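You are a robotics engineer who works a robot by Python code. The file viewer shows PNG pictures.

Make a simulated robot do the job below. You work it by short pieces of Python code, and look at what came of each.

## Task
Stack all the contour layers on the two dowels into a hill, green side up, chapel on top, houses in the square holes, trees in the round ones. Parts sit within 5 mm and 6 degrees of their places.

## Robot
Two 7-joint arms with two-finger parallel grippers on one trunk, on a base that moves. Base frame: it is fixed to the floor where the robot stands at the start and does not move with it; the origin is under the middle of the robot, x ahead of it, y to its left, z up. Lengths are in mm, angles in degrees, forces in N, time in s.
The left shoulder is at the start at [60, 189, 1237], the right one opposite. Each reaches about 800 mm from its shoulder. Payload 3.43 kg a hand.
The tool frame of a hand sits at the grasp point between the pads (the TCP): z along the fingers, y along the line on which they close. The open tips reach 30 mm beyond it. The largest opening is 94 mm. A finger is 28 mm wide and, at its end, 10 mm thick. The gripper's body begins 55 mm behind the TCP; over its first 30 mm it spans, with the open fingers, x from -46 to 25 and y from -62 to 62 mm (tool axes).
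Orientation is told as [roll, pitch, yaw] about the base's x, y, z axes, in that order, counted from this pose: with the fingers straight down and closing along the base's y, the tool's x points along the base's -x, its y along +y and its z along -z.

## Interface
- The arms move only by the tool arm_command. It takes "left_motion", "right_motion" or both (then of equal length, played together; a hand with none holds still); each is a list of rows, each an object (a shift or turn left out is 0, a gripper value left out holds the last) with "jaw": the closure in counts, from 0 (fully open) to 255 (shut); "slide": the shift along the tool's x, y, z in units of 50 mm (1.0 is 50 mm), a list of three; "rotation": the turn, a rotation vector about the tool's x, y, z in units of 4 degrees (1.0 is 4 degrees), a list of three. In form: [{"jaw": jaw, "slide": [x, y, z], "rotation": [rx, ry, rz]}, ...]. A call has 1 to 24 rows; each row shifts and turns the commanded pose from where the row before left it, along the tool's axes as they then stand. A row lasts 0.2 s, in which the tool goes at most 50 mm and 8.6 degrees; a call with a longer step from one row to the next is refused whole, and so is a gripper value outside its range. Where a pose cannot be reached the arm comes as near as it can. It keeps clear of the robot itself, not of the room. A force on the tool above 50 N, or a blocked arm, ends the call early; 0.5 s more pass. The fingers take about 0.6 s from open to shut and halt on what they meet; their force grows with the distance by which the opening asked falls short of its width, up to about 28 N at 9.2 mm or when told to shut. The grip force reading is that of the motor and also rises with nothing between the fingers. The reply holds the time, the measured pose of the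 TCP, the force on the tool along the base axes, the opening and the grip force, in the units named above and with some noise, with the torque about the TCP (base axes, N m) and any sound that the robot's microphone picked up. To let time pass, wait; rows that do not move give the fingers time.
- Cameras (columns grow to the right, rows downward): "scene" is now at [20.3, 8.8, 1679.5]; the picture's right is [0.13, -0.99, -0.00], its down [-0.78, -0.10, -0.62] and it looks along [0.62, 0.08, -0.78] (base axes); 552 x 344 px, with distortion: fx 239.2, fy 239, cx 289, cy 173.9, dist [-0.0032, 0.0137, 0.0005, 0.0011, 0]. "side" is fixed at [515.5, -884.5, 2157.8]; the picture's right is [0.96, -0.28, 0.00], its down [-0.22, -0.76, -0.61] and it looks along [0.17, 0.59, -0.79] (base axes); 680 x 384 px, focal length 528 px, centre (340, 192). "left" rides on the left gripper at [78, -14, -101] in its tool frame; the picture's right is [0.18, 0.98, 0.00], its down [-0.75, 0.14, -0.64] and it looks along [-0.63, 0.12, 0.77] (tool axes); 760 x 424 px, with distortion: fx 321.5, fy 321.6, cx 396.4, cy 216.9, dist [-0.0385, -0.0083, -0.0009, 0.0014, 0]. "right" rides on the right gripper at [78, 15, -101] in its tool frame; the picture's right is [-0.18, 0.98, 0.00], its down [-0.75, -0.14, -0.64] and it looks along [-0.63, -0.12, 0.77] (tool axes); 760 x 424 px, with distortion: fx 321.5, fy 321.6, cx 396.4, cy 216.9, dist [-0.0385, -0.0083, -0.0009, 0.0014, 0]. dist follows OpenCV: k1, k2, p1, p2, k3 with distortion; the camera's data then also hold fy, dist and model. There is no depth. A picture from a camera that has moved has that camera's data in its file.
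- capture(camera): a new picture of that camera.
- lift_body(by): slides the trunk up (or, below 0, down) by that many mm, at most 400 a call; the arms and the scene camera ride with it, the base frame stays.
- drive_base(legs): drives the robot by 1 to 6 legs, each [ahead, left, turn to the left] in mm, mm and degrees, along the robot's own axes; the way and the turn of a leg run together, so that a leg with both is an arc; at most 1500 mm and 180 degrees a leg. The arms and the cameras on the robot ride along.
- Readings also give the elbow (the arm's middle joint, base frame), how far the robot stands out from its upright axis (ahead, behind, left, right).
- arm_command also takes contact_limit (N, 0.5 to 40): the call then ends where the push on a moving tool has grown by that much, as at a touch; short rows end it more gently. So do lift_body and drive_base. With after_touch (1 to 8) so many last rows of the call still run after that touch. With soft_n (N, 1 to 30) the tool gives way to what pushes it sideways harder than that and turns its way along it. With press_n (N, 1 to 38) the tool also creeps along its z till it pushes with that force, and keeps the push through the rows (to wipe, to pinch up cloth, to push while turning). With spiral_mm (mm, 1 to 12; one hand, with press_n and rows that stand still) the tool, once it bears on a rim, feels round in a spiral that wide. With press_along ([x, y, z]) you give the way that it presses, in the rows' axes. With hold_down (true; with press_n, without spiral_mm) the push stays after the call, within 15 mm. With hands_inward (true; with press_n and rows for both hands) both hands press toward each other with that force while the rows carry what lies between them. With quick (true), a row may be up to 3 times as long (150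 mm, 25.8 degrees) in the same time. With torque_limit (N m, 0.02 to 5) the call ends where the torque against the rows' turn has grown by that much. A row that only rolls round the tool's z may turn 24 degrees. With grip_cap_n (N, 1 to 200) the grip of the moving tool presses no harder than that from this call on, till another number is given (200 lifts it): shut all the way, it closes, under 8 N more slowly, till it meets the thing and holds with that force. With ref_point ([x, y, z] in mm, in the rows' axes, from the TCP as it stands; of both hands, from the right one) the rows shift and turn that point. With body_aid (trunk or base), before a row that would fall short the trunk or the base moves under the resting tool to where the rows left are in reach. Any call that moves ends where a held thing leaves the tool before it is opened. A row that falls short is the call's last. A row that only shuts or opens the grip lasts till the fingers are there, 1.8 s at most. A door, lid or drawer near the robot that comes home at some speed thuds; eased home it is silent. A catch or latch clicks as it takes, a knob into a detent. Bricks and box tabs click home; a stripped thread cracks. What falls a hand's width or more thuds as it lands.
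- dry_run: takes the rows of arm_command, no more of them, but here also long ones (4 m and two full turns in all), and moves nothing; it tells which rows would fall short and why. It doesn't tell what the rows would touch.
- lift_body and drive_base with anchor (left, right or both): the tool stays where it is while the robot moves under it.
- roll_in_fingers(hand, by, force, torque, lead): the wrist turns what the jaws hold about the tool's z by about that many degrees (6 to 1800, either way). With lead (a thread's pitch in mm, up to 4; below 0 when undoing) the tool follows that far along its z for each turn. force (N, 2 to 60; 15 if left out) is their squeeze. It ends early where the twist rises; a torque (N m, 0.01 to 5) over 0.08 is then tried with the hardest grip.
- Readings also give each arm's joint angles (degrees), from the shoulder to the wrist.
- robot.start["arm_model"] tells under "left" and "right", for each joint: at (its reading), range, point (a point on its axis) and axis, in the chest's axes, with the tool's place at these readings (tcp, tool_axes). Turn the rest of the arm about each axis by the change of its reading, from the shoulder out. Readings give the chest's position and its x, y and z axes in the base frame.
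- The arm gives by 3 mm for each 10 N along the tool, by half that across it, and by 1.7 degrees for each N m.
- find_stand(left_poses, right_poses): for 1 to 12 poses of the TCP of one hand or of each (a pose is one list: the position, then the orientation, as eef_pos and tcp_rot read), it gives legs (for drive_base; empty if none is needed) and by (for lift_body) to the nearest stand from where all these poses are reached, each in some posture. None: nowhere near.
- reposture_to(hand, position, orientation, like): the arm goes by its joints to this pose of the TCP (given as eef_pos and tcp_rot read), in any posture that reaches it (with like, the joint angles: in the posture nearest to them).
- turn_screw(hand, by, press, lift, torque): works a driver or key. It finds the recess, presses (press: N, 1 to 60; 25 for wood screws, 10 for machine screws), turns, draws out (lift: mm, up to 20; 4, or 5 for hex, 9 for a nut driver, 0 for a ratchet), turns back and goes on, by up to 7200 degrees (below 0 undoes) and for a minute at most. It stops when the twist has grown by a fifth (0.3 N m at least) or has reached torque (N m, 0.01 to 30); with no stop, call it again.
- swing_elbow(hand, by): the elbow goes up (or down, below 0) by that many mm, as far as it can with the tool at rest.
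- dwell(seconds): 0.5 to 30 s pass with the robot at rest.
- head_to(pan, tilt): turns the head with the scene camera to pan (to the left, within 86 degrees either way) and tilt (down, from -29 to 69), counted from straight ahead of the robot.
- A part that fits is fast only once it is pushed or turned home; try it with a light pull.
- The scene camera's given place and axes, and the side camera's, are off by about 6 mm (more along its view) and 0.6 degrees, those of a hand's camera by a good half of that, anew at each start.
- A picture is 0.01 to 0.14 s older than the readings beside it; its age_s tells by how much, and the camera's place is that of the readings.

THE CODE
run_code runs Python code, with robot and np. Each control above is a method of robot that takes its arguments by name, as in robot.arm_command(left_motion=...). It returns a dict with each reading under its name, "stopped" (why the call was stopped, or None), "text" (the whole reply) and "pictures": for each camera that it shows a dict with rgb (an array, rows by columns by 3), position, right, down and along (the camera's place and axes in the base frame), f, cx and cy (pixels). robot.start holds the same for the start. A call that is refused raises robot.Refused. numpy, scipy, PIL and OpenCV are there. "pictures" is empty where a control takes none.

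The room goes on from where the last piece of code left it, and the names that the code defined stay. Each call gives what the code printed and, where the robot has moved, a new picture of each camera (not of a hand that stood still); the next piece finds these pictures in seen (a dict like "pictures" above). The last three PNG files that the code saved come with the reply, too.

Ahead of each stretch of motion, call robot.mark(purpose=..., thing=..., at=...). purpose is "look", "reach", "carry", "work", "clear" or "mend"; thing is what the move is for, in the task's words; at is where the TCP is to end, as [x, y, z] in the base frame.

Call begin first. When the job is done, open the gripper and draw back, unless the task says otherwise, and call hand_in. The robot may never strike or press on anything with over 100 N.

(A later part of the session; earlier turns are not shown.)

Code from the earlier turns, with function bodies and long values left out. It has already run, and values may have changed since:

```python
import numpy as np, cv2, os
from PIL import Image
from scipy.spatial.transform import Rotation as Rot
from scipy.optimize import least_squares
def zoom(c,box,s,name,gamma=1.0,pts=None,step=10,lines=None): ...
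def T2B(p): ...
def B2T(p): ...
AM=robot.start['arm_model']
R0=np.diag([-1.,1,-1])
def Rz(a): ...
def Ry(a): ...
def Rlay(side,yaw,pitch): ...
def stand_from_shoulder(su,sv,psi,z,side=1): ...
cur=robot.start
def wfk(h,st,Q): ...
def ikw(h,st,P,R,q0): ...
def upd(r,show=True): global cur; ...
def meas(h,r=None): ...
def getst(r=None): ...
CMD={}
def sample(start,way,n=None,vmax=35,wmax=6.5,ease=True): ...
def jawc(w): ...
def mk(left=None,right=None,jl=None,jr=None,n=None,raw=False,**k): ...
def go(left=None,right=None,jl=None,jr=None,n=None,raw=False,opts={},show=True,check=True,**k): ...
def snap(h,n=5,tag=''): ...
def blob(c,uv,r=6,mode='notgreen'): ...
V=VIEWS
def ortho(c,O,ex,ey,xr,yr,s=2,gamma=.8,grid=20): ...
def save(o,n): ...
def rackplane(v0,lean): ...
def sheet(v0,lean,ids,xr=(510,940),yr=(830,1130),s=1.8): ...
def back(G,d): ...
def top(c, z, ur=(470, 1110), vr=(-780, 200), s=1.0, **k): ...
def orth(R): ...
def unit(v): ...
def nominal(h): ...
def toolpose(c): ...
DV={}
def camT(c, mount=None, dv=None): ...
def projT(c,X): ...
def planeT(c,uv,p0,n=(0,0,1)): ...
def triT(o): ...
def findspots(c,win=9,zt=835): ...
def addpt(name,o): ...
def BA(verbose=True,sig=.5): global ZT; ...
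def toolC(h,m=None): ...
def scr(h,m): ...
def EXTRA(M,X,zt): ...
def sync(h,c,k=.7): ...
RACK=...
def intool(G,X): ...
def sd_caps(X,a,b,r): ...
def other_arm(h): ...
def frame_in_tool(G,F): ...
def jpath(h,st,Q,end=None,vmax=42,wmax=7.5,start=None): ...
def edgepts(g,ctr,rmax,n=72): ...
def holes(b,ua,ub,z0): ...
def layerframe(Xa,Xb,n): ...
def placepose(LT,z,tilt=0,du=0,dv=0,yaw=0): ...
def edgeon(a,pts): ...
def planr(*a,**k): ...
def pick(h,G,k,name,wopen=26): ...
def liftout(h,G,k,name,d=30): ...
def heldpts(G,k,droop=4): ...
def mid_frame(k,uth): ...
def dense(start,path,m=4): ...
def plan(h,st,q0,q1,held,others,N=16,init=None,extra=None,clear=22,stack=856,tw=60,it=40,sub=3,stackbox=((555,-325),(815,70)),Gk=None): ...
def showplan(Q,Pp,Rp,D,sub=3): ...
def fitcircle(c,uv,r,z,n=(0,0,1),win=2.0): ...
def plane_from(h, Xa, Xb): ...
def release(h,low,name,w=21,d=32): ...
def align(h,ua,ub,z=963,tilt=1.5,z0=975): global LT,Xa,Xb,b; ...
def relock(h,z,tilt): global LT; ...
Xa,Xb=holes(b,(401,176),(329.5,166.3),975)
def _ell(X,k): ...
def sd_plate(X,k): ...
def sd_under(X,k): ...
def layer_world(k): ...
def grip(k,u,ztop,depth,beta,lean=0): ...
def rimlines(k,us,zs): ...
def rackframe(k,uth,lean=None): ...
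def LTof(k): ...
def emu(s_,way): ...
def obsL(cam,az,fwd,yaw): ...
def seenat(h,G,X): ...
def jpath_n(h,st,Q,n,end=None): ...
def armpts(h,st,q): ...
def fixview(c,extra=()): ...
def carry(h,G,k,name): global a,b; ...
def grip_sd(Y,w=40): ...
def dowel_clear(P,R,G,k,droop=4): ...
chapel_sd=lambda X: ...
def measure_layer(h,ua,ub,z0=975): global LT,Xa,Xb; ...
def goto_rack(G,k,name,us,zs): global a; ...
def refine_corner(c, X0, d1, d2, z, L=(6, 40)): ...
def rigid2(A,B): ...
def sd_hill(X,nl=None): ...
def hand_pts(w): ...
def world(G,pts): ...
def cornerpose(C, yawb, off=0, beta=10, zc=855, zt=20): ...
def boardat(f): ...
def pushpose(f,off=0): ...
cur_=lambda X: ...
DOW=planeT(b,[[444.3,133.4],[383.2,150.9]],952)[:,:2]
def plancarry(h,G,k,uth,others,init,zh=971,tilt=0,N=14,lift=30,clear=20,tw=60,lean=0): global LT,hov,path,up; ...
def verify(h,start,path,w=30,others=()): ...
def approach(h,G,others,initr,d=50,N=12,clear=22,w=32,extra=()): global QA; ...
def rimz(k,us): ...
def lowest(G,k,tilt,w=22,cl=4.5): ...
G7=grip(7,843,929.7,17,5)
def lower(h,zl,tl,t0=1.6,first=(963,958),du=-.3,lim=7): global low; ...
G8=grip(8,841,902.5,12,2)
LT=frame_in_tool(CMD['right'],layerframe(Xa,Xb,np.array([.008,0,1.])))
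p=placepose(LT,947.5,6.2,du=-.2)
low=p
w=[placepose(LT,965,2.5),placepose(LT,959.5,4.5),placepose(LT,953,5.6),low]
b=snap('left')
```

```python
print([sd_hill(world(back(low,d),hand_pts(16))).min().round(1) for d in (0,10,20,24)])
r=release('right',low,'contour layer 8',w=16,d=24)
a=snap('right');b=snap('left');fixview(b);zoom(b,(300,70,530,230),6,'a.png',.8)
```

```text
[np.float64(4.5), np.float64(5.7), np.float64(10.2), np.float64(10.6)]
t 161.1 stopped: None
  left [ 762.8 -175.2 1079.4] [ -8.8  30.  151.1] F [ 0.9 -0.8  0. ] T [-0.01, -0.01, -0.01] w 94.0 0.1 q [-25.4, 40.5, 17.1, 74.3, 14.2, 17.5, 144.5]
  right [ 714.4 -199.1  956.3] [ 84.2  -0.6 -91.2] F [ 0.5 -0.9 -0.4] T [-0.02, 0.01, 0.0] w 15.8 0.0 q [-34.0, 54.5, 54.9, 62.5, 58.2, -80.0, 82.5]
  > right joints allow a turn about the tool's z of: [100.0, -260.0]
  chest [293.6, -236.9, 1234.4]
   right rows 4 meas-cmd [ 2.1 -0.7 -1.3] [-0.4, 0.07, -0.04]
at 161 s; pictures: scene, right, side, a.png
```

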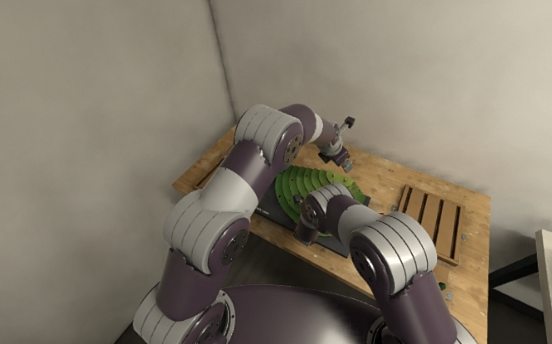

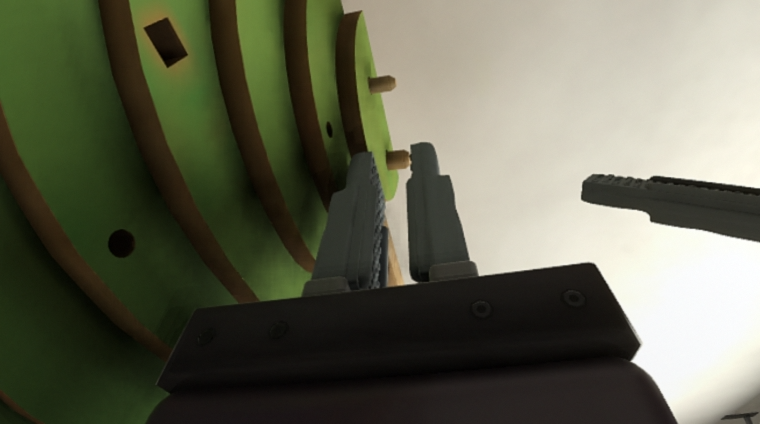

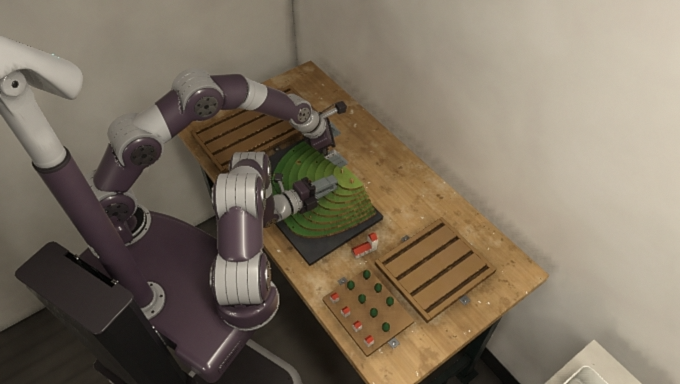

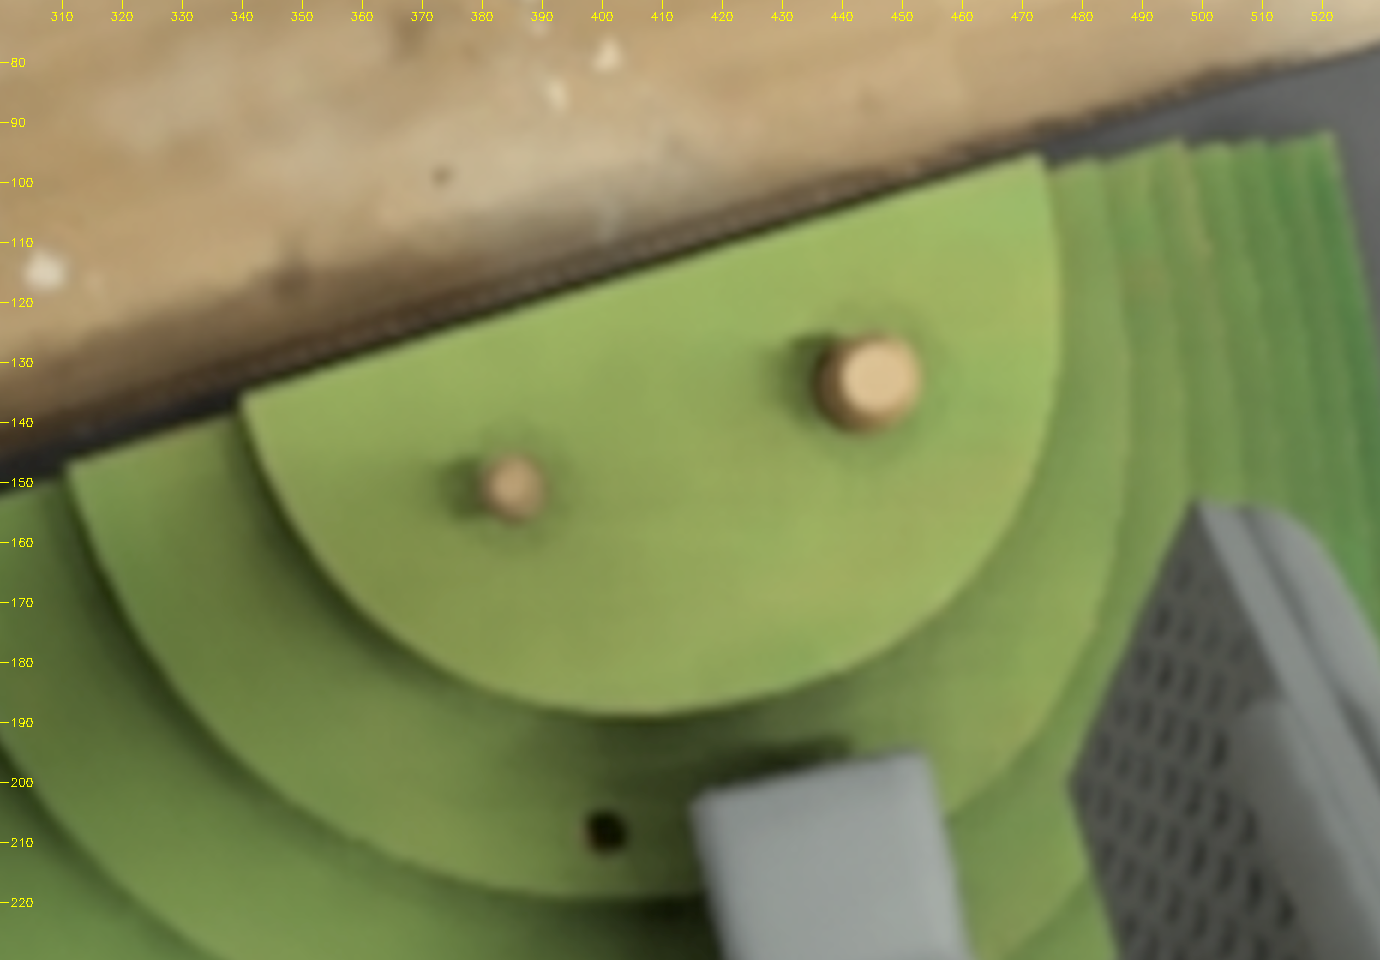

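```python
NL=8;V_L8=b;V_L8r=a
C0=np.array([715,-388,865.])
tiles=[]
for c in V:
    try:
        cc=camT(c);uv=projT(c,[C0])[0];H,W=c['rgb'].shape[:2];d=np.linalg.norm(B2T(cc['position'])-C0)
        dirn=(T2B(C0)-cc['position'])@cc['along']
        if 0<uv[0]<W and 0<uv[1]<H and dirn>0 and d<560: print(c['id'],c['name'],uv.round(0),round(d),B2T(cc['position']).round(0))
    except Exception as e: print(c.get('id'),e)
```

```text
8 right [529.  40.] 414 [ 492. -327. 1208.]
11 right [532. 272.] 382 [ 766. -198. 1192.]
15 right [531. 272.] 381 [ 766. -199. 1193.]
18 right [531. 272.] 381 [ 766. -199. 1192.]
20 right [531. 272.] 381 [ 766. -199. 1192.]
24 right [531. 272.] 381 [ 766. -199. 1193.]
30 right [531. 272.] 381 [ 766. -199. 1192.]
31 right [531. 272.] 381 [ 766. -199. 1192.]
32 right [531. 272.] 381 [ 766. -200. 1193.]
33 right [531. 271.] 382 [ 765. -199. 1193.]
37 right [531. 272.] 381 [ 766. -199. 1193.]
38 right [531. 272.] 381 [ 766. -199. 1193.]
39 right [531. 272.] 381 [ 766. -200. 1193.]
43 right [531. 272.] 382 [ 766. -199. 1193.]
44 right [531. 271.] 382 [ 765. -199. 1193.]
45 right [531. 272.] 381 [ 765. -200. 1193.]
50 left [611. 170.] 398 [ 771. -187. 1204.]
53 right [335. 336.] 359 [581. -78. 985.]
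54 left [611. 171.] 397 [ 773. -188. 1203.]
55 right [379. 300.] 362 [550. -76. 948.]
56 left [611. 171.] 397 [ 772. -188. 1203.]
57 right [323. 293.] 335 [ 743. -629. 1097.]
58 left [610. 172.] 396 [ 774. -189. 1203.]
62 left [610. 172.] 396 [ 774. -190. 1203.]
63 right [ 31. 158.] 168 [ 771. -269.  970.]
64 right [ 78. 188.] 168 [ 759. -264.  971.]
65 left [610. 172.] 397 [ 774. -188. 1203.]
66 right [ 75. 163.] 170 [ 764. -270.  977.]
67 left [610. 172.] 397 [ 774. -189. 1203.]
68 right [364. 251.] 332 [ 739. -628. 1094.]
69 left [610. 172.] 397 [ 774. -189. 1203.]
71 right [329. 352.] 343 [606. -85. 984.]
72 left [611. 171.] 397 [ 773. -187. 1203.]
73 right [364. 347.] 333 [607. -87. 956.]
74 left [611. 171.] 398 [ 773. -187. 1203.]
75 right [365. 318.] 348 [576. -83. 960.]
76 left [611. 171.] 397 [ 773. -187. 1203.]
78 right [322. 390.] 326 [622. -99. 984.]
79 left [611. 171.] 397 [ 773. -188. 1203.]
80 right [349. 382.] 318 [ 622. -101.  966.]
81 left [611. 171.] 397 [ 773. -188. 1203.]
82 right [350. 352.] 329 [ 595. -100.  970.]
83 left [611. 171.] 397 [ 773. -188. 1203.]
86 left [611. 171.] 397 [ 773. -187. 1203.]
87 right [328. 415.] 305 [ 641. -115.  978.]
88 left [611. 171.] 397 [ 773. -188. 1203.]
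89 right [331. 385.] 311 [ 618. -116.  980.]
90 left [611. 171.] 397 [ 773. -187. 1203.]
at 161 s; pictures: none, as the robot has not moved
```

```python
def crop(c,X,half,s,g=.7,step=10,**k):
    uv=projT(c,[X])[0];return zoom(c,(int(uv[0])-half,int(uv[1])-half,int(uv[0])+half,int(uv[1])+half),s,None,g,step=step,**k)
Image.fromarray(np.hstack([crop(V[90],C0,55,7),crop(V[68],C0,55,7)])).save('a.png')
Image.fromarray(np.hstack([zoom(V[64],(0,70,200,290),4,None,.7,step=20),zoom(V[66],(0,50,200,270),4,None,.7,step=20)])).save('b.png')
Image.fromarray(np.hstack([crop(V[45],C0,55,7),crop(V[57],C0,55,7)])).save('c.png')
```

```text
at 161 s; pictures: a.png, b.png, c.png
```

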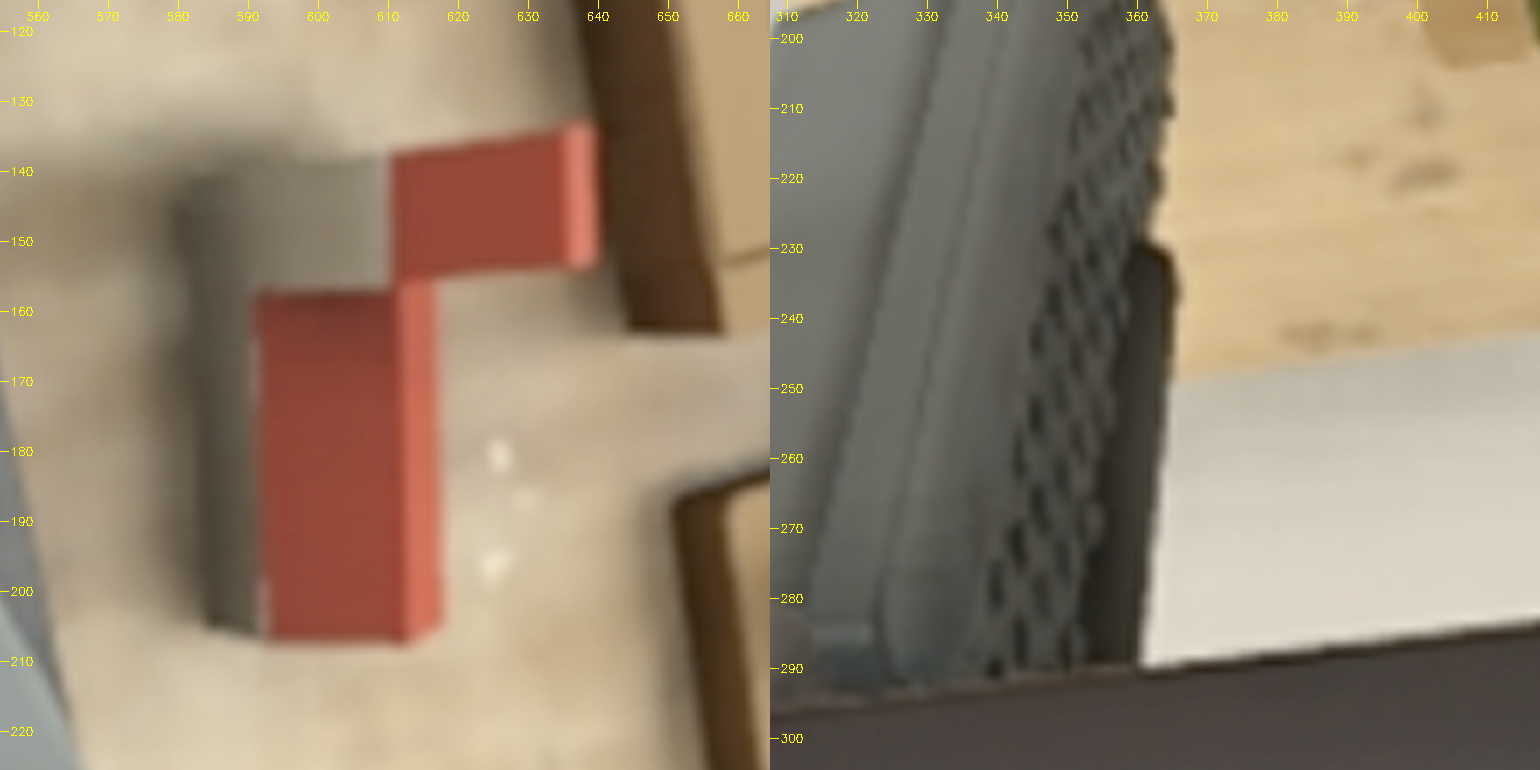

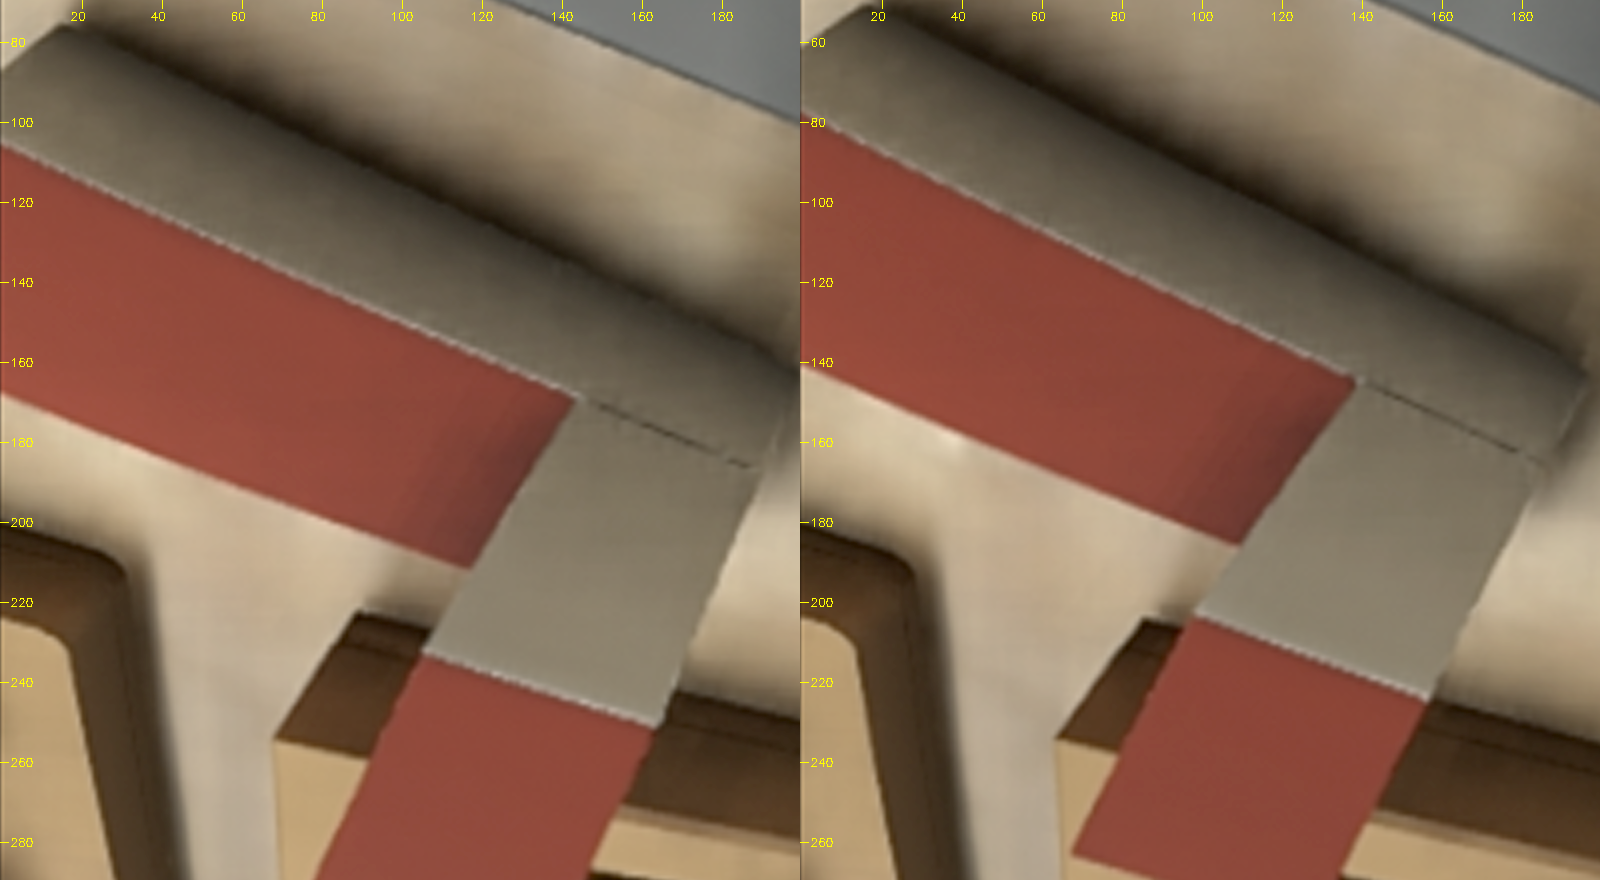

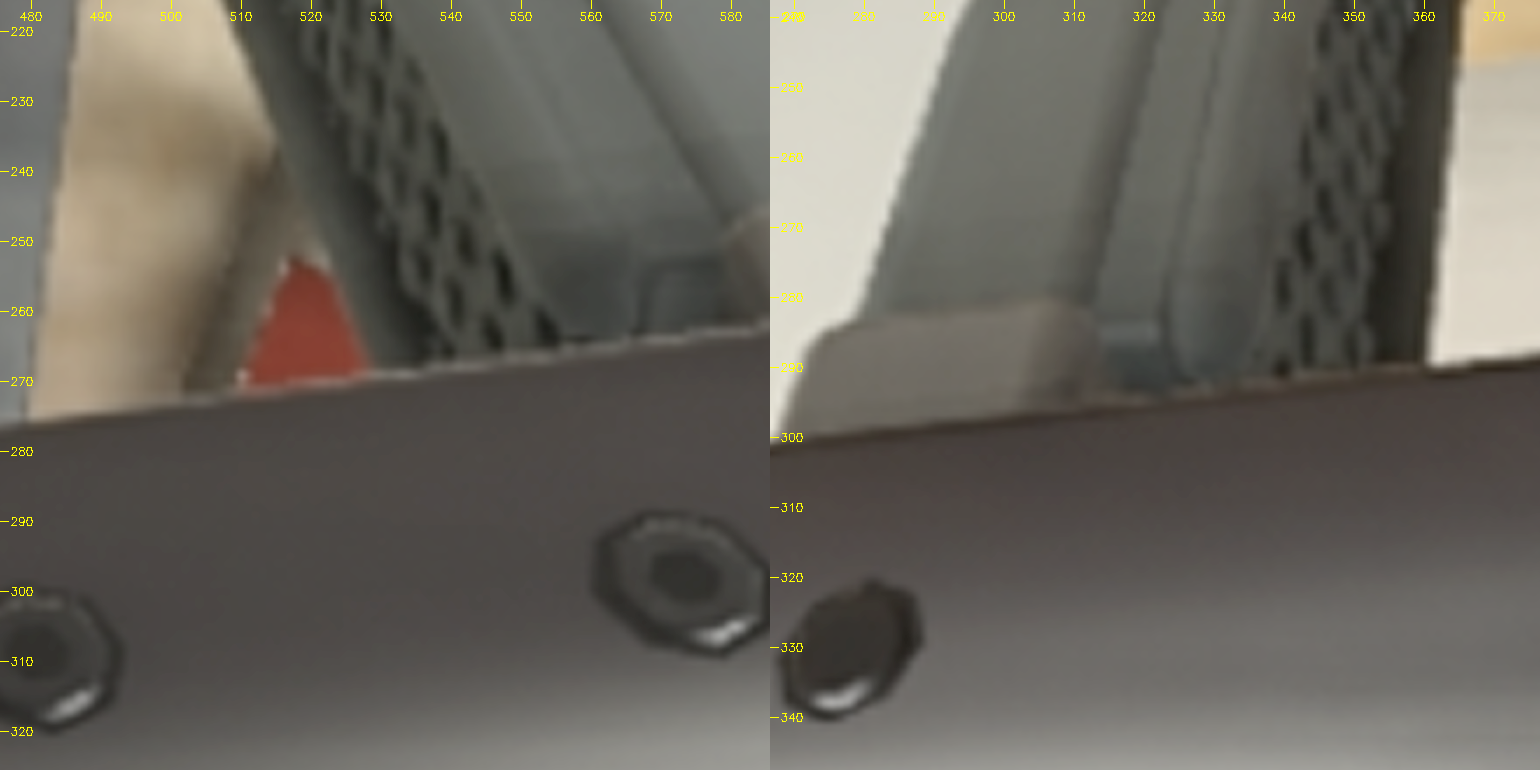

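```python
def chpts(x):
    u0,v0,yaw,L,W,h1,hr,Lt,ht,htr=x;R=Rz(yaw);o=np.array([u0,v0,839.1]);a_=L/2;w=W/2
    P=dict(nlb=(-a_,w,0),nlt=(-a_,w,h1),nr=(-a_,0,hr),nrt=(-a_,-w,h1),flb=(a_,w,0),flt=(a_,w,h1),et=(a_-Lt,w,h1),tln=(a_-Lt,w,ht),tlf=(a_,w,ht),trn=(a_-Lt,0,htr),trf=(a_,0,htr),tRn=(a_-Lt,-w,ht),tRf=(a_,-w,ht))
    return {k:o+R@np.array(v) for k,v in P.items()}
CO=[(90,'nlb',583.5,204.8),(90,'nlt',592.5,207.3),(90,'nr',612.5,207.6),(90,'nrt',617.5,204.8),(90,'et',591,157.3),(90,'tlf',610.3,137.5),(90,'tln',610.5,155.5),(90,'trf',635,133.2),(90,'trn',635.3,153.7),(90,'tRf',639.7,133.2),(90,'tRn',640,153),
(66,'nlb',16.7,51.2),(66,'flb',197,143.7),(66,'flt',186.2,166.2),(66,'et',140,145.2),(66,'tln',99,202.7),(66,'tlf',157.5,224.2),(66,'trn',67.7,263.2),
(64,'nlb',16.2,77),(64,'flt',190.5,187.5),(64,'et',145,169.5),(64,'tln',106.2,232.5),(64,'tlf',164.7,251)]
def f(x):
    P=chpts(x[:10]);r=[]
    for i,k,px,py in CO:
        d={90:np.zeros(3),66:x[10:13],64:x[13:16]}[i];r+=list((projT(V[i],[P[k]+d])[0]-[px,py])*(1 if i==90 else .4))
    return np.r_[r,x[10:]/1.0]
s=least_squares(f,[715,-388,0,72,24,18,32,22,42,60,0,0,0,0,0,0]);CH=s.x[:10];print(s.x.round(2),np.abs(s.fun).max(),s.fun.std())
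print({k:v.round(1).tolist() for k,v in chpts(CH).items()})
print([ (c['id'],c['name']) for c in V if c['name'] in('scene','side')])
```

```text
[ 713.8 -386.4   -8.2   71.4   28.    17.2   30.2   17.9   51.5   66.5   -0.1   -0.3    0.3    0.2   -0.5    0.1] 0.6679804072967386 0.34486675720256543
{'nlb': [680.5, -367.5, 839.1], 'nlt': [680.5, -367.5, 856.3], 'nr': [678.5, -381.3, 869.3], 'nrt': [676.5, -395.2, 856.3], 'flb': [751.2, -377.7, 839.1], 'flt': [751.2, -377.7, 856.3], 'et': [733.5, -375.2, 856.3], 'tln': [733.5, -375.2, 890.6], 'tlf': [751.2, -377.7, 890.6], 'trn': [731.5, -389.0, 905.6], 'trf': [749.2, -391.6, 905.6], 'tRn': [729.5, -402.9, 890.6], 'tRf': [747.2, -405.4, 890.6]}
[(0, 'side'), (1, 'scene'), (4, 'scene'), (9, 'scene'), (16, 'side'), (22, 'side'), (25, 'side'), (26, 'scene'), (34, 'side'), (40, 'side'), (46, 'side'), (47, 'scene'), (52, 'scene'), (59, 'side'), (60, 'scene')]
at 161 s; pictures: none, as the robot has not moved
```

```python
print(AM['right']['range']);print(getst());print(V[10].get('st'),V[45].get('st'))
print(r['text'])
```

```text
[[-129.0, 129.0], [-18.0, 155.0], [-26.0, 95.0], [2.0, 147.0], [-164.0, 164.0], [-115.0, 55.0], [-172.0, 172.0]]
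(array([ 194.3, -323.4, 1234.4]), array([[ 0.9, -0.4,  0. ],
       [ 0.4,  0.9,  0. ],
       [-0. ,  0. ,  1. ]]))
(array([  75.8,   24.4, 1236.9]), array([[ 0.9,  0.3,  0. ],
       [-0.3,  0.9,  0. ],
       [-0. , -0. ,  1. ]])) (array([  73.9,   22.1, 1238.9]), array([[ 0.9,  0.3,  0. ],
       [-0.3,  0.9, -0. ],
       [-0. ,  0. ,  1. ]]))
time: 161.1
left_eef_pos: [776.6, 97.6, 1079.4]
left_tcp_rot: [-8.8, 30.0, 171.2]
left_force: [1.1, -0.4, 0.0]
left_wrist_torque: [-0.01, -0.01, -0.01]
left_grip_width: 94.0
left_finger_force: 0.1
left_joint angles: [-25.4, 40.5, 17.1, 74.3, 14.2, 17.5, 144.5]
left_elbow: [455.6, 19.4, 1410.7]
right_eef_pos: [739.3, 58.5, 956.3]
right_tcp_rot: [84.2, -0.6, -71.1]
right_force: [0.8, -0.7, -0.4]
right_wrist_torque: [-0.02, 0.0, 0.0]
right_grip_width: 15.8
right_finger_force: 0.0
right_joint angles: [-34.0, 54.5, 54.9, 62.5, 58.2, -80.0, 82.5]
right_elbow: [526.2, -76.7, 1239.8]
right joints allow a turn about the tool's z of: [100.0, -260.0]
trunk travel left (down, up): [-811.0, 179.0]
robot x, y, heading: [295.7, -236.6, 42.1]
stands out: [646.0, 256.0, 276.0, 280.0]
chest position: [293.6, -236.9, 1234.4]
chest axes: [[0.7421, 0.6703, -0.0019], [-0.6703, 0.7421, 0.0], [0.0014, 0.0013, 1.0]]
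head pan, tilt: [7.6, 51.5]
at 161 s; pictures: none, as the robot has not moved
```

```python
T0=np.array([600,-550,860.])
for c in V:
    cc=camT(c);uv=projT(c,[T0])[0];H,W=c['rgb'].shape[:2];d=np.linalg.norm(B2T(cc['position'])-T0)
    if 0<uv[0]<W and 0<uv[1]<H and (T2B(T0)-cc['position'])@cc['along']>0 and d<620 and not 11<c['id']<45 and not 53<c['id']<90: print(c['id'],c['name'],uv.round(0),round(d),B2T(cc['position']).round(0))
Image.fromarray(crop(V[8],T0,110,6,step=20)).save('a.png')
Image.fromarray(crop(V[90],T0,110,6,step=20)).save('b.png')
Image.fromarray(crop(V[49],T0,110,6,step=20)).save('c.png')
```

```text
6 right [491. 285.] 591 [ 130. -463. 1209.]
8 right [409. 171.] 427 [ 492. -327. 1208.]
11 right [639. 377.] 512 [ 766. -198. 1192.]
45 right [639. 377.] 511 [ 765. -200. 1193.]
49 right [580. 135.] 405 [ 317. -521. 1148.]
at 161 s; pictures: a.png, b.png, c.png
```

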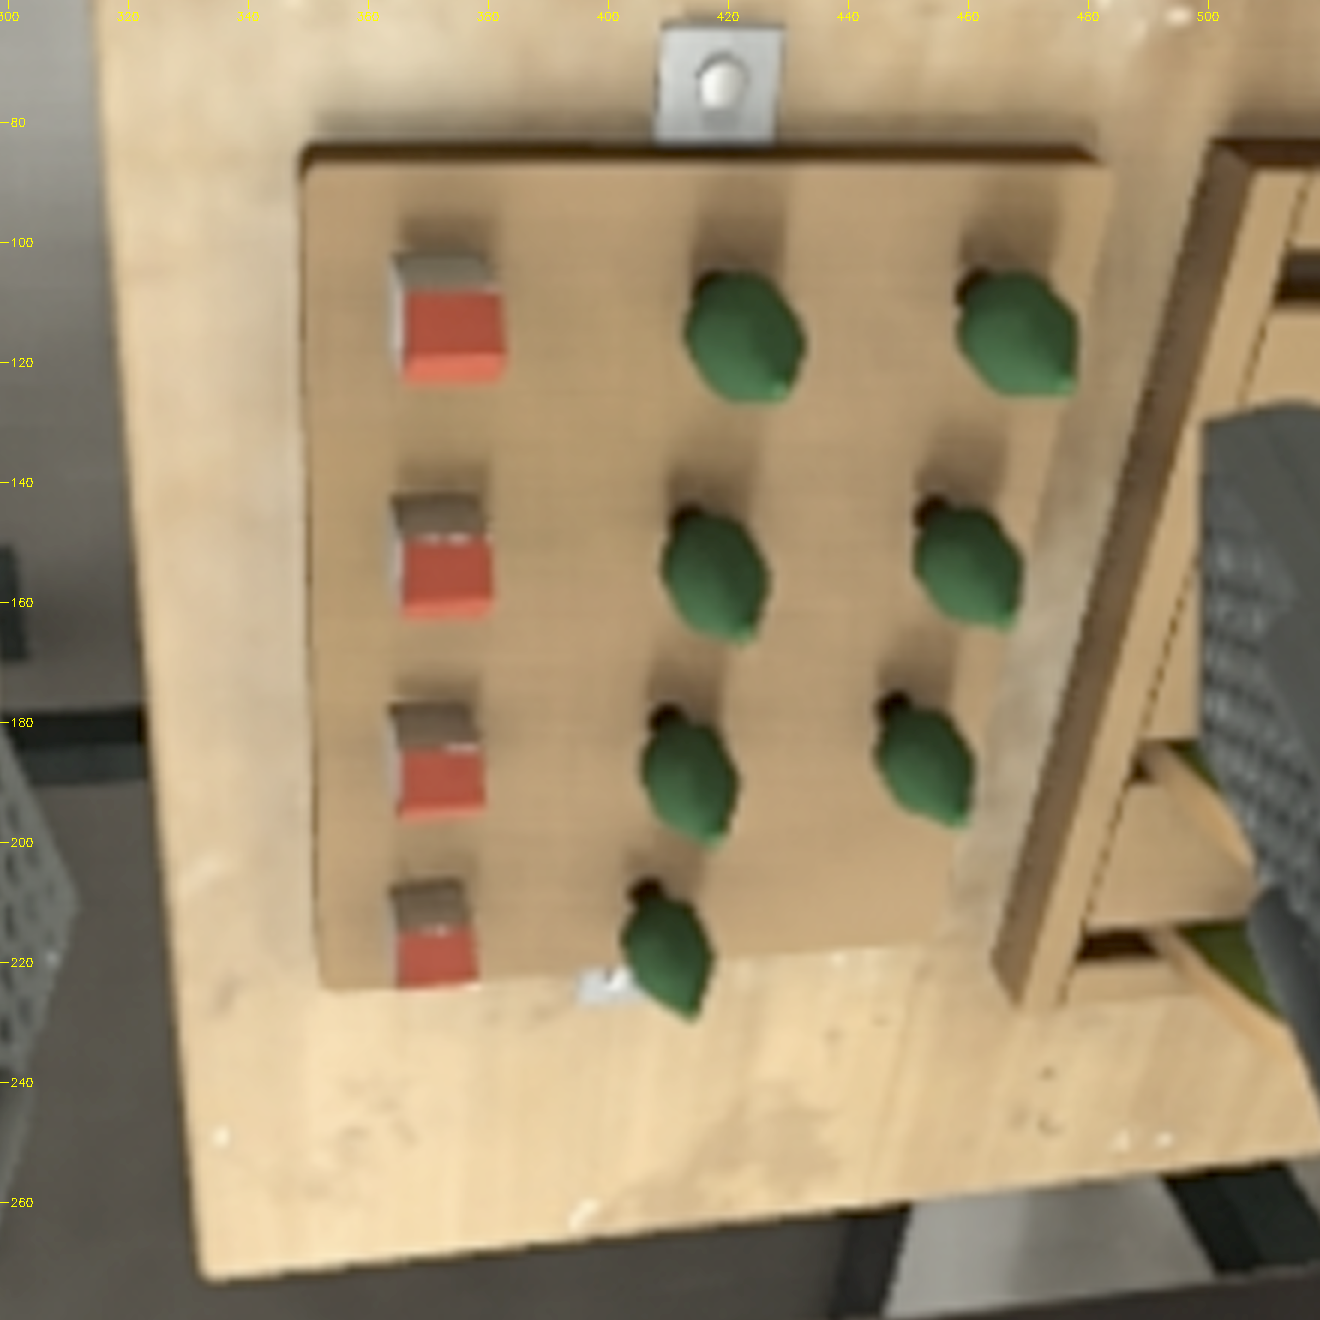

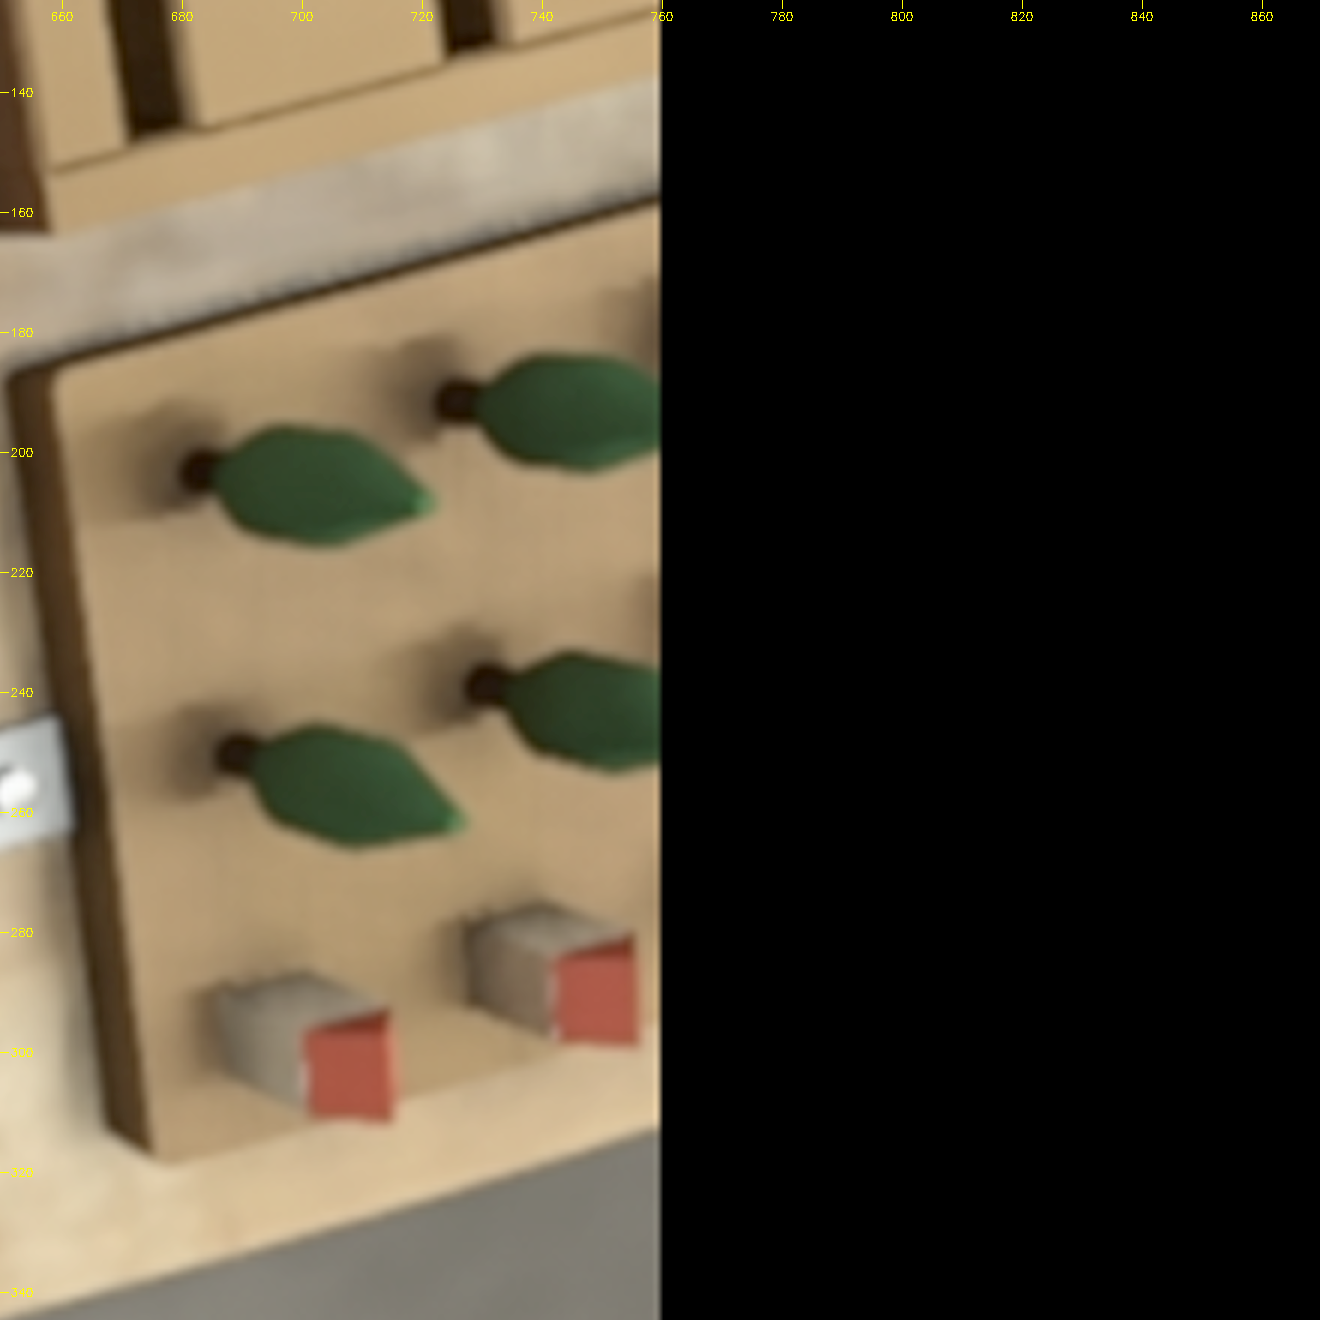

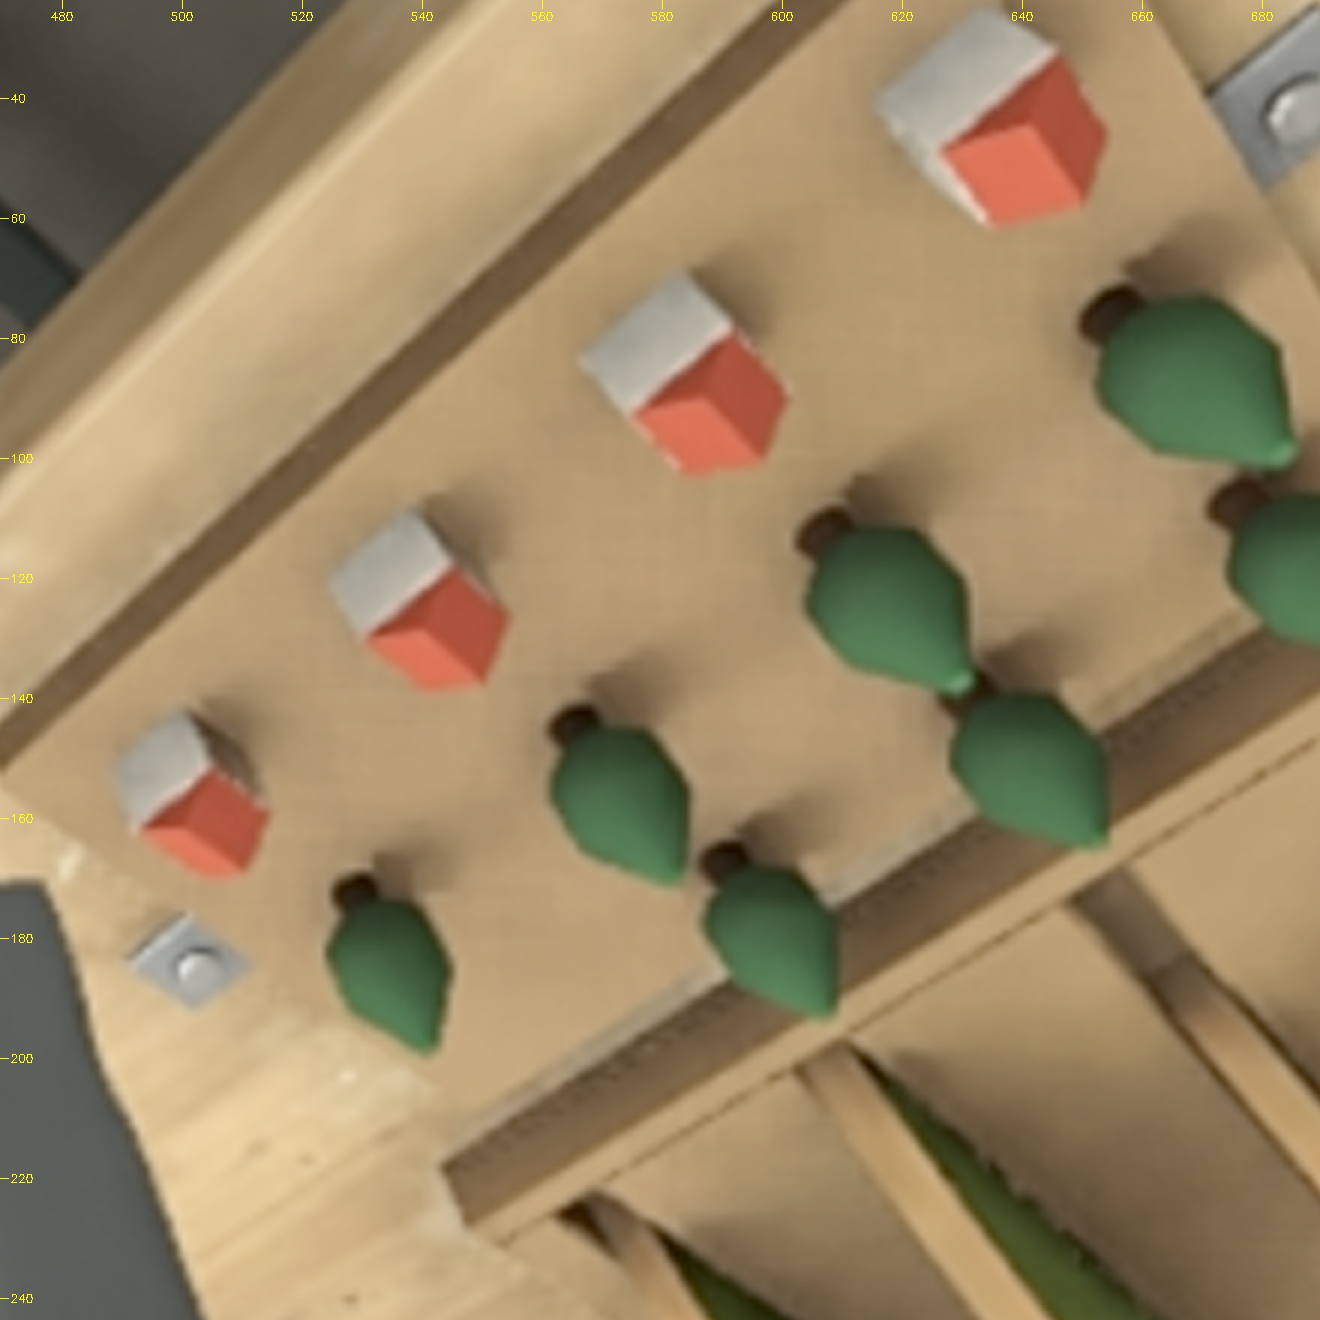

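```python
OFF={49:(470,24),8:(299,60),90:(650,125)}
def px(i,X,Y): return np.array([OFF[i][0]+(X-2.5)/6,OFF[i][1]+(Y-2.5)/6])
HO={(49,0):dict(nrb=(877,102),nre=(943,150),nle=(1058,55),nr=(1033,124),fr=(1087,204),fle=(1108,132),fre=(992,228)),
(49,1):dict(nrb=(580,359),nlb=(686,268),nre=(636,410),nle=(735,332),nr=(713,399),fr=(765,464),fle=(790,399),fre=(688,476)),
(49,2):dict(nrb=(328,585),nlb=(414,505),nre=(366,638),nle=(453,567),nr=(436,627),fr=(485,684),fle=(510,620),fre=(425,690)),
(49,3):dict(nrb=(113,773),nlb=(186,709),nre=(138,826),nle=(214,770),nr=(200,822),fr=(246,874),fle=(270,815)),
(8,0):dict(nlb=(393,255),flb=(486,253),nle=(403,292),fle=(498,290),nr=(408,354),fr=(504,352),nre=(404,384),fre=(502,380)),
(8,1):dict(nlb=(392,496),flb=(478,492),nle=(401,542),fle=(488,539),nr=(404,602),fr=(493,599)),
(8,2):dict(nlb=(390,706),flb=(471,703),nle=(398,752),fle=(481,748),nr=(400,810),fr=(486,806)),
(8,3):dict(nlb=(390,884),flb=(463,879),nle=(396,934),fle=(473,930),nr=(398,988),fr=(478,985)),
(90,0):dict(flb=(214,992),frb=(303,972),fle=(305,1032),fre=(388,1010),fr=(388,1022),nle=(309,1116),nr=(391,1121),nlb=(220,1072))}
TO={(49,0):[(1281,453),(1108,320)],(49,1):[(958,680),(824,537)],(49,2):[(670,873),(574,728)],(49,3):[(428,1042),(354,893)],(49,4):[None,(1237,505)],(49,5):[(1097,837),None],(49,6):[(824,1006),(725,863)],
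(8,0):[(781,388),None],(8,1):[(744,634),None],(8,2):[(713,835),None],(8,3):[(691,1010),None],(8,4):[(1066,385),None],(8,5):[(1005,618),None],(8,6):[(957,815),None],(90,4):[(420,501),(200,470)],(90,0):[(454,820),(237,752)]}
def hpt(k,a_,b_,z0,z1,z2):
    x=(-a_/2 if k[0]=='n' else a_/2)
    if len(k)==2: return np.array([x,0,z2])
    return np.array([x,b_/2 if k[1]=='l' else -b_/2,z0 if k[2]=='b' else z1])
def f(x):
    u0,v0,yaw,dv,du,a_,b_,z0,z1,z2,zt=x[:11];R=Rz(yaw);r=[];D={8:x[11:14],49:x[14:17],90:x[17:20]}
    for (i,j),d in HO.items():
        for k,p in d.items(): r+=list(projT(V[i],[np.array([u0,v0,0])+R@(hpt(k,a_,b_,z0,z1,z2)+[0,-dv*j,0])+D[i]])[0]-px(i,*p))
    for (i,j),d in TO.items():
        for z,p in zip((zt,z0+1.5),d):
            if p: r+=list((projT(V[i],[np.array([u0,v0,0])+R@np.array([du*(1+j//4),-dv*(j%4),z])+D[i]])[0]-px(i,*p))*.6)
    return np.r_[r,x[11:14]/1.,x[14:17]/2,x[17:]/.7]
s=least_squares(f,[552,-475,0,50,56,18,18,848,866,875,895]+[0]*9);TR=s.x[:11];print(s.x.round(2),s.fun.std(),np.abs(s.fun).max(),[i in DV for i in(8,49,90)])
# crown profile from view 90
Xa_=np.array([TR[0],TR[1],0])+Rz(TR[2])@np.array([TR[4],0,0])
cp=B2T(camT(V[49])['position']);n=cp-Xa_;n[2]=0;n=unit(n);ex=np.cross([0,0,1],n)
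```

```text
[ 548.5 -468.5    0.3   50.    54.9   17.3   17.2  853.8  872.8  881.2  898.2   -0.1    0.    -0.1    0.4   -0.    -0.5    0.     0.     0.1] 0.4756682704014947 2.160090377333802 [True, True, True]
at 161 s; pictures: none, as the robot has not moved
```

```python
HOUSE=[np.array([TR[0],TR[1],TR[7]])+Rz(TR[2])@np.array([0,-TR[3]*j,0]) for j in range(4)]
TREE=[np.array([TR[0],TR[1],TR[7]])+Rz(TR[2])@np.array([TR[4]*(1+j//4),-TR[3]*(j%4),0]) for j in range(7)]
print(np.array(HOUSE),np.array(TREE));print(R0,Rlay(-1,0,0),Rlay(1,0,0),RACK[7],G7[1])
HH=[(702.5,-119,5),(729,-20,3),(647,-7,1),(616,-121,2)];TH=[(740,-170,7),(765.5,-68.5,5),(752,49,1),(663,-153,4),(646,-54,2),(636,-220,3),(581,-207,1)]
HH=[np.array([u+1.1,v-.9,857+10*k]) for u,v,k in HH];TH=[np.array([u+1.1,v-.9,857+10*k]) for u,v,k in TH]
def Rdown(yaw,beta): return Rz(yaw)@Ry(-beta)@R0
print(Rdown(0,15))
def pegpose(X,yaw,beta,tip=12.5): R=Rdown(yaw,beta);return X+[0,0,tip]-R[:,2]*30,R
for (su,sv,psi,z),beta in(((325,-290,22,1234),12),((340,-280,22,1234),12),((335,-280,12,1234),12),((335,-300,22,1234),20)):
    st=stand_from_shoulder(su,sv,psi,z,-1);print('stand',st[0],beta)
    for X in [HOUSE[0],HOUSE[3],TREE[6]]+HH+TH[:3]+TH[-1:]:
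        q,e=ikw('right',st,*pegpose(X,0,beta),[10,50,8,90,0,30,0]);print('  ',X.round(0),q.round(0),round(e,1))
```

```text
[[ 548.5 -468.5  853.8]
 [ 548.7 -518.5  853.8]
 [ 549.  -568.5  853.8]
 [ 549.3 -618.5  853.8]] [[ 603.4 -468.2  853.8]
 [ 603.7 -518.2  853.8]
 [ 603.9 -568.2  853.8]
 [ 604.2 -618.2  853.8]
 [ 658.4 -467.9  853.8]
 [ 658.6 -517.9  853.8]
 [ 658.9 -567.9  853.8]]
[[-1.  0.  0.]
 [ 0.  1.  0.]
 [ 0.  0. -1.]] [[-1.  0.  0.]
 [ 0.  1.  0.]
 [ 0.  0. -1.]] [[-1.  0.  0.]
 [ 0.  1.  0.]
 [ 0.  0. -1.]] (768, 852, 912, -461.3, 930, -1) [[-1.   0.   0.1]
 [ 0.   1.   0. ]
 [-0.1  0.  -1. ]]
[[-1.   0.   0.3]
 [ 0.   1.   0. ]
 [-0.3  0.  -1. ]]
stand [ 198.6 -137.2 1234. ] 12
   [ 548. -468.  854.] [ 67.  38.  36. 115. -26. -20. -20.] 0.2
   [ 549. -618.  854.] [ 84.  24.  77.  51.  25.  25. -85.] 0.0
   [ 659. -568.  854.] [ 66.  41.  45.  72.  31.  16. -74.] 0.0
   [ 704. -120.  907.] [ -5.  37.  28.  97. -36.   9.  62.] 0.1
   [730. -21. 887.] [-15.  56.  12.  85. -22.  19.  57.] 0.0
   [648.  -8. 867.] [-24.  44.  31.  85. -39.  13.  83.] 0.0
   [ 617. -122.  877.] [-12.   7.  81.  74. -39.  11.  72.] 0.0
   [ 741. -171.  927.] [  4.  41.  16. 101. -21.  10.  38.] 0.0
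   [767. -69. 907.] [ -7.  54.  10.  86. -17.  20.  44.] 0.0
   [753.  48. 867.] [-20.  70.   4.  67. -15.  31.  54.] 0.1
   [ 582. -208.  867.] [  1.  25.  51. 112.  12. -20.   9.] 0.1
stand [ 213.6 -127.2 1234. ] 12
   [ 548. -468.  854.] [ 72.  38.  36. 115. -28. -20. -23.] 0.0
   [ 549. -618.  854.] [ 86.  24.  77.  50.  25.  26. -87.] 0.0
   [ 659. -568.  854.] [ 69.  38.  50.  69.  31.  17. -76.] 0.0
   [ 704. -120.  907.] [ -5.  31.  38.  94. -40.   8.  66.] 0.0
   [730. -21. 887.] [-15.  52.  15.  88. -26.  16.  61.] 0.0
   [648.  -8. 867.] [-24.  38.  41.  83. -42.  13.  87.] 0.1
   [ 617. -122.  877.] [-12.  -1.  89.  72. -36.  11.  69.] 0.0
   [ 741. -171.  927.] [  5.  38.  20. 103. -26.   8.  42.] 0.0
   [767. -69. 907.] [ -7.  51.  12.  90. -20.  17.  47.] 0.1
   [753.  48. 867.] [-20.  66.   7.  72. -18.  27.  57.] 0.2
   [ 582. -208.  867.] [  2.  25.  52. 115.  10. -24.  10.] 0.0
stand [ 237.  -107.6 1234. ] 12
   [ 548. -468.  854.] [ 61.  34.  42. 111. -31. -18. -19.] 0.1
   [ 549. -618.  854.] [ 76.  30.  64.  62.  30.  22. -92.] 0.0
   [ 659. -568.  854.] [ 58.  44.  38.  78.  36.  15. -80.] 0.0
   [ 704. -120.  907.] [-14.  32.  36.  94. -38.   9.  63.] 0.0
   [730. -21. 887.] [-25.  53.  15.  87. -25.  17.  60.] 0.0
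   [648.  -8. 867.] [-34.  37.  43.  80. -39.  14.  83.] 0.0
   [ 617. -122.  877.] [-22.  -2.  91.  70. -32.  12.  65.] 0.0
   [ 741. -171.  927.] [ -5.  39.  19. 103. -24.   8.  40.] 0.0
   [767. -69. 907.] [-17.  52.  12.  89. -19.  18.  46.] 0.1
   [753.  48. 867.] [-29.  67.   6.  71. -17.  28.  56.] 0.0
   [ 582. -208.  867.] [ -8.  31.  44. 119.   9. -26.  11.] 0.0
stand [ 208.6 -147.2 1234. ] 20
   [ 548. -468.  854.] [ 73.  42.  36. 121. -28. -34. -26.] 0.0
   [ 549. -618.  854.] [ 89.  56.  11. 109. -79. -19.  13.] 0.0
   [ 659. -568.  854.] [ 70.  59.   7. 107. -67. -16.  20.] 0.0
   [ 704. -120.  907.] [-10.  12.  73.  70. -52.  13.  82.] 0.0
   [730. -21. 887.] [-19.  44.  34.  76. -51.  17.  90.] 0.0
   [648.  -8. 867.] [-29.  27.  67.  61. -53.  19. 101.] 0.0
   [ 617. -122.  877.] [-19.  -1.  91.  73. -82.  13. 121.] 0.0
   [ 741. -171.  927.] [  1.  16.  61.  78. -48.  10.  68.] 0.0
   [767. -69. 907.] [-11.  43.  29.  82. -49.  14.  80.] 0.0
   [753.  48. 867.] [-24.  64.  13.  69. -37.  24.  78.] 0.0
   [ 582. -208.  867.] [ -7.  22.  59. 112.  17. -33.  12.] 0.2
at 161 s; pictures: none, as the robot has not moved
```

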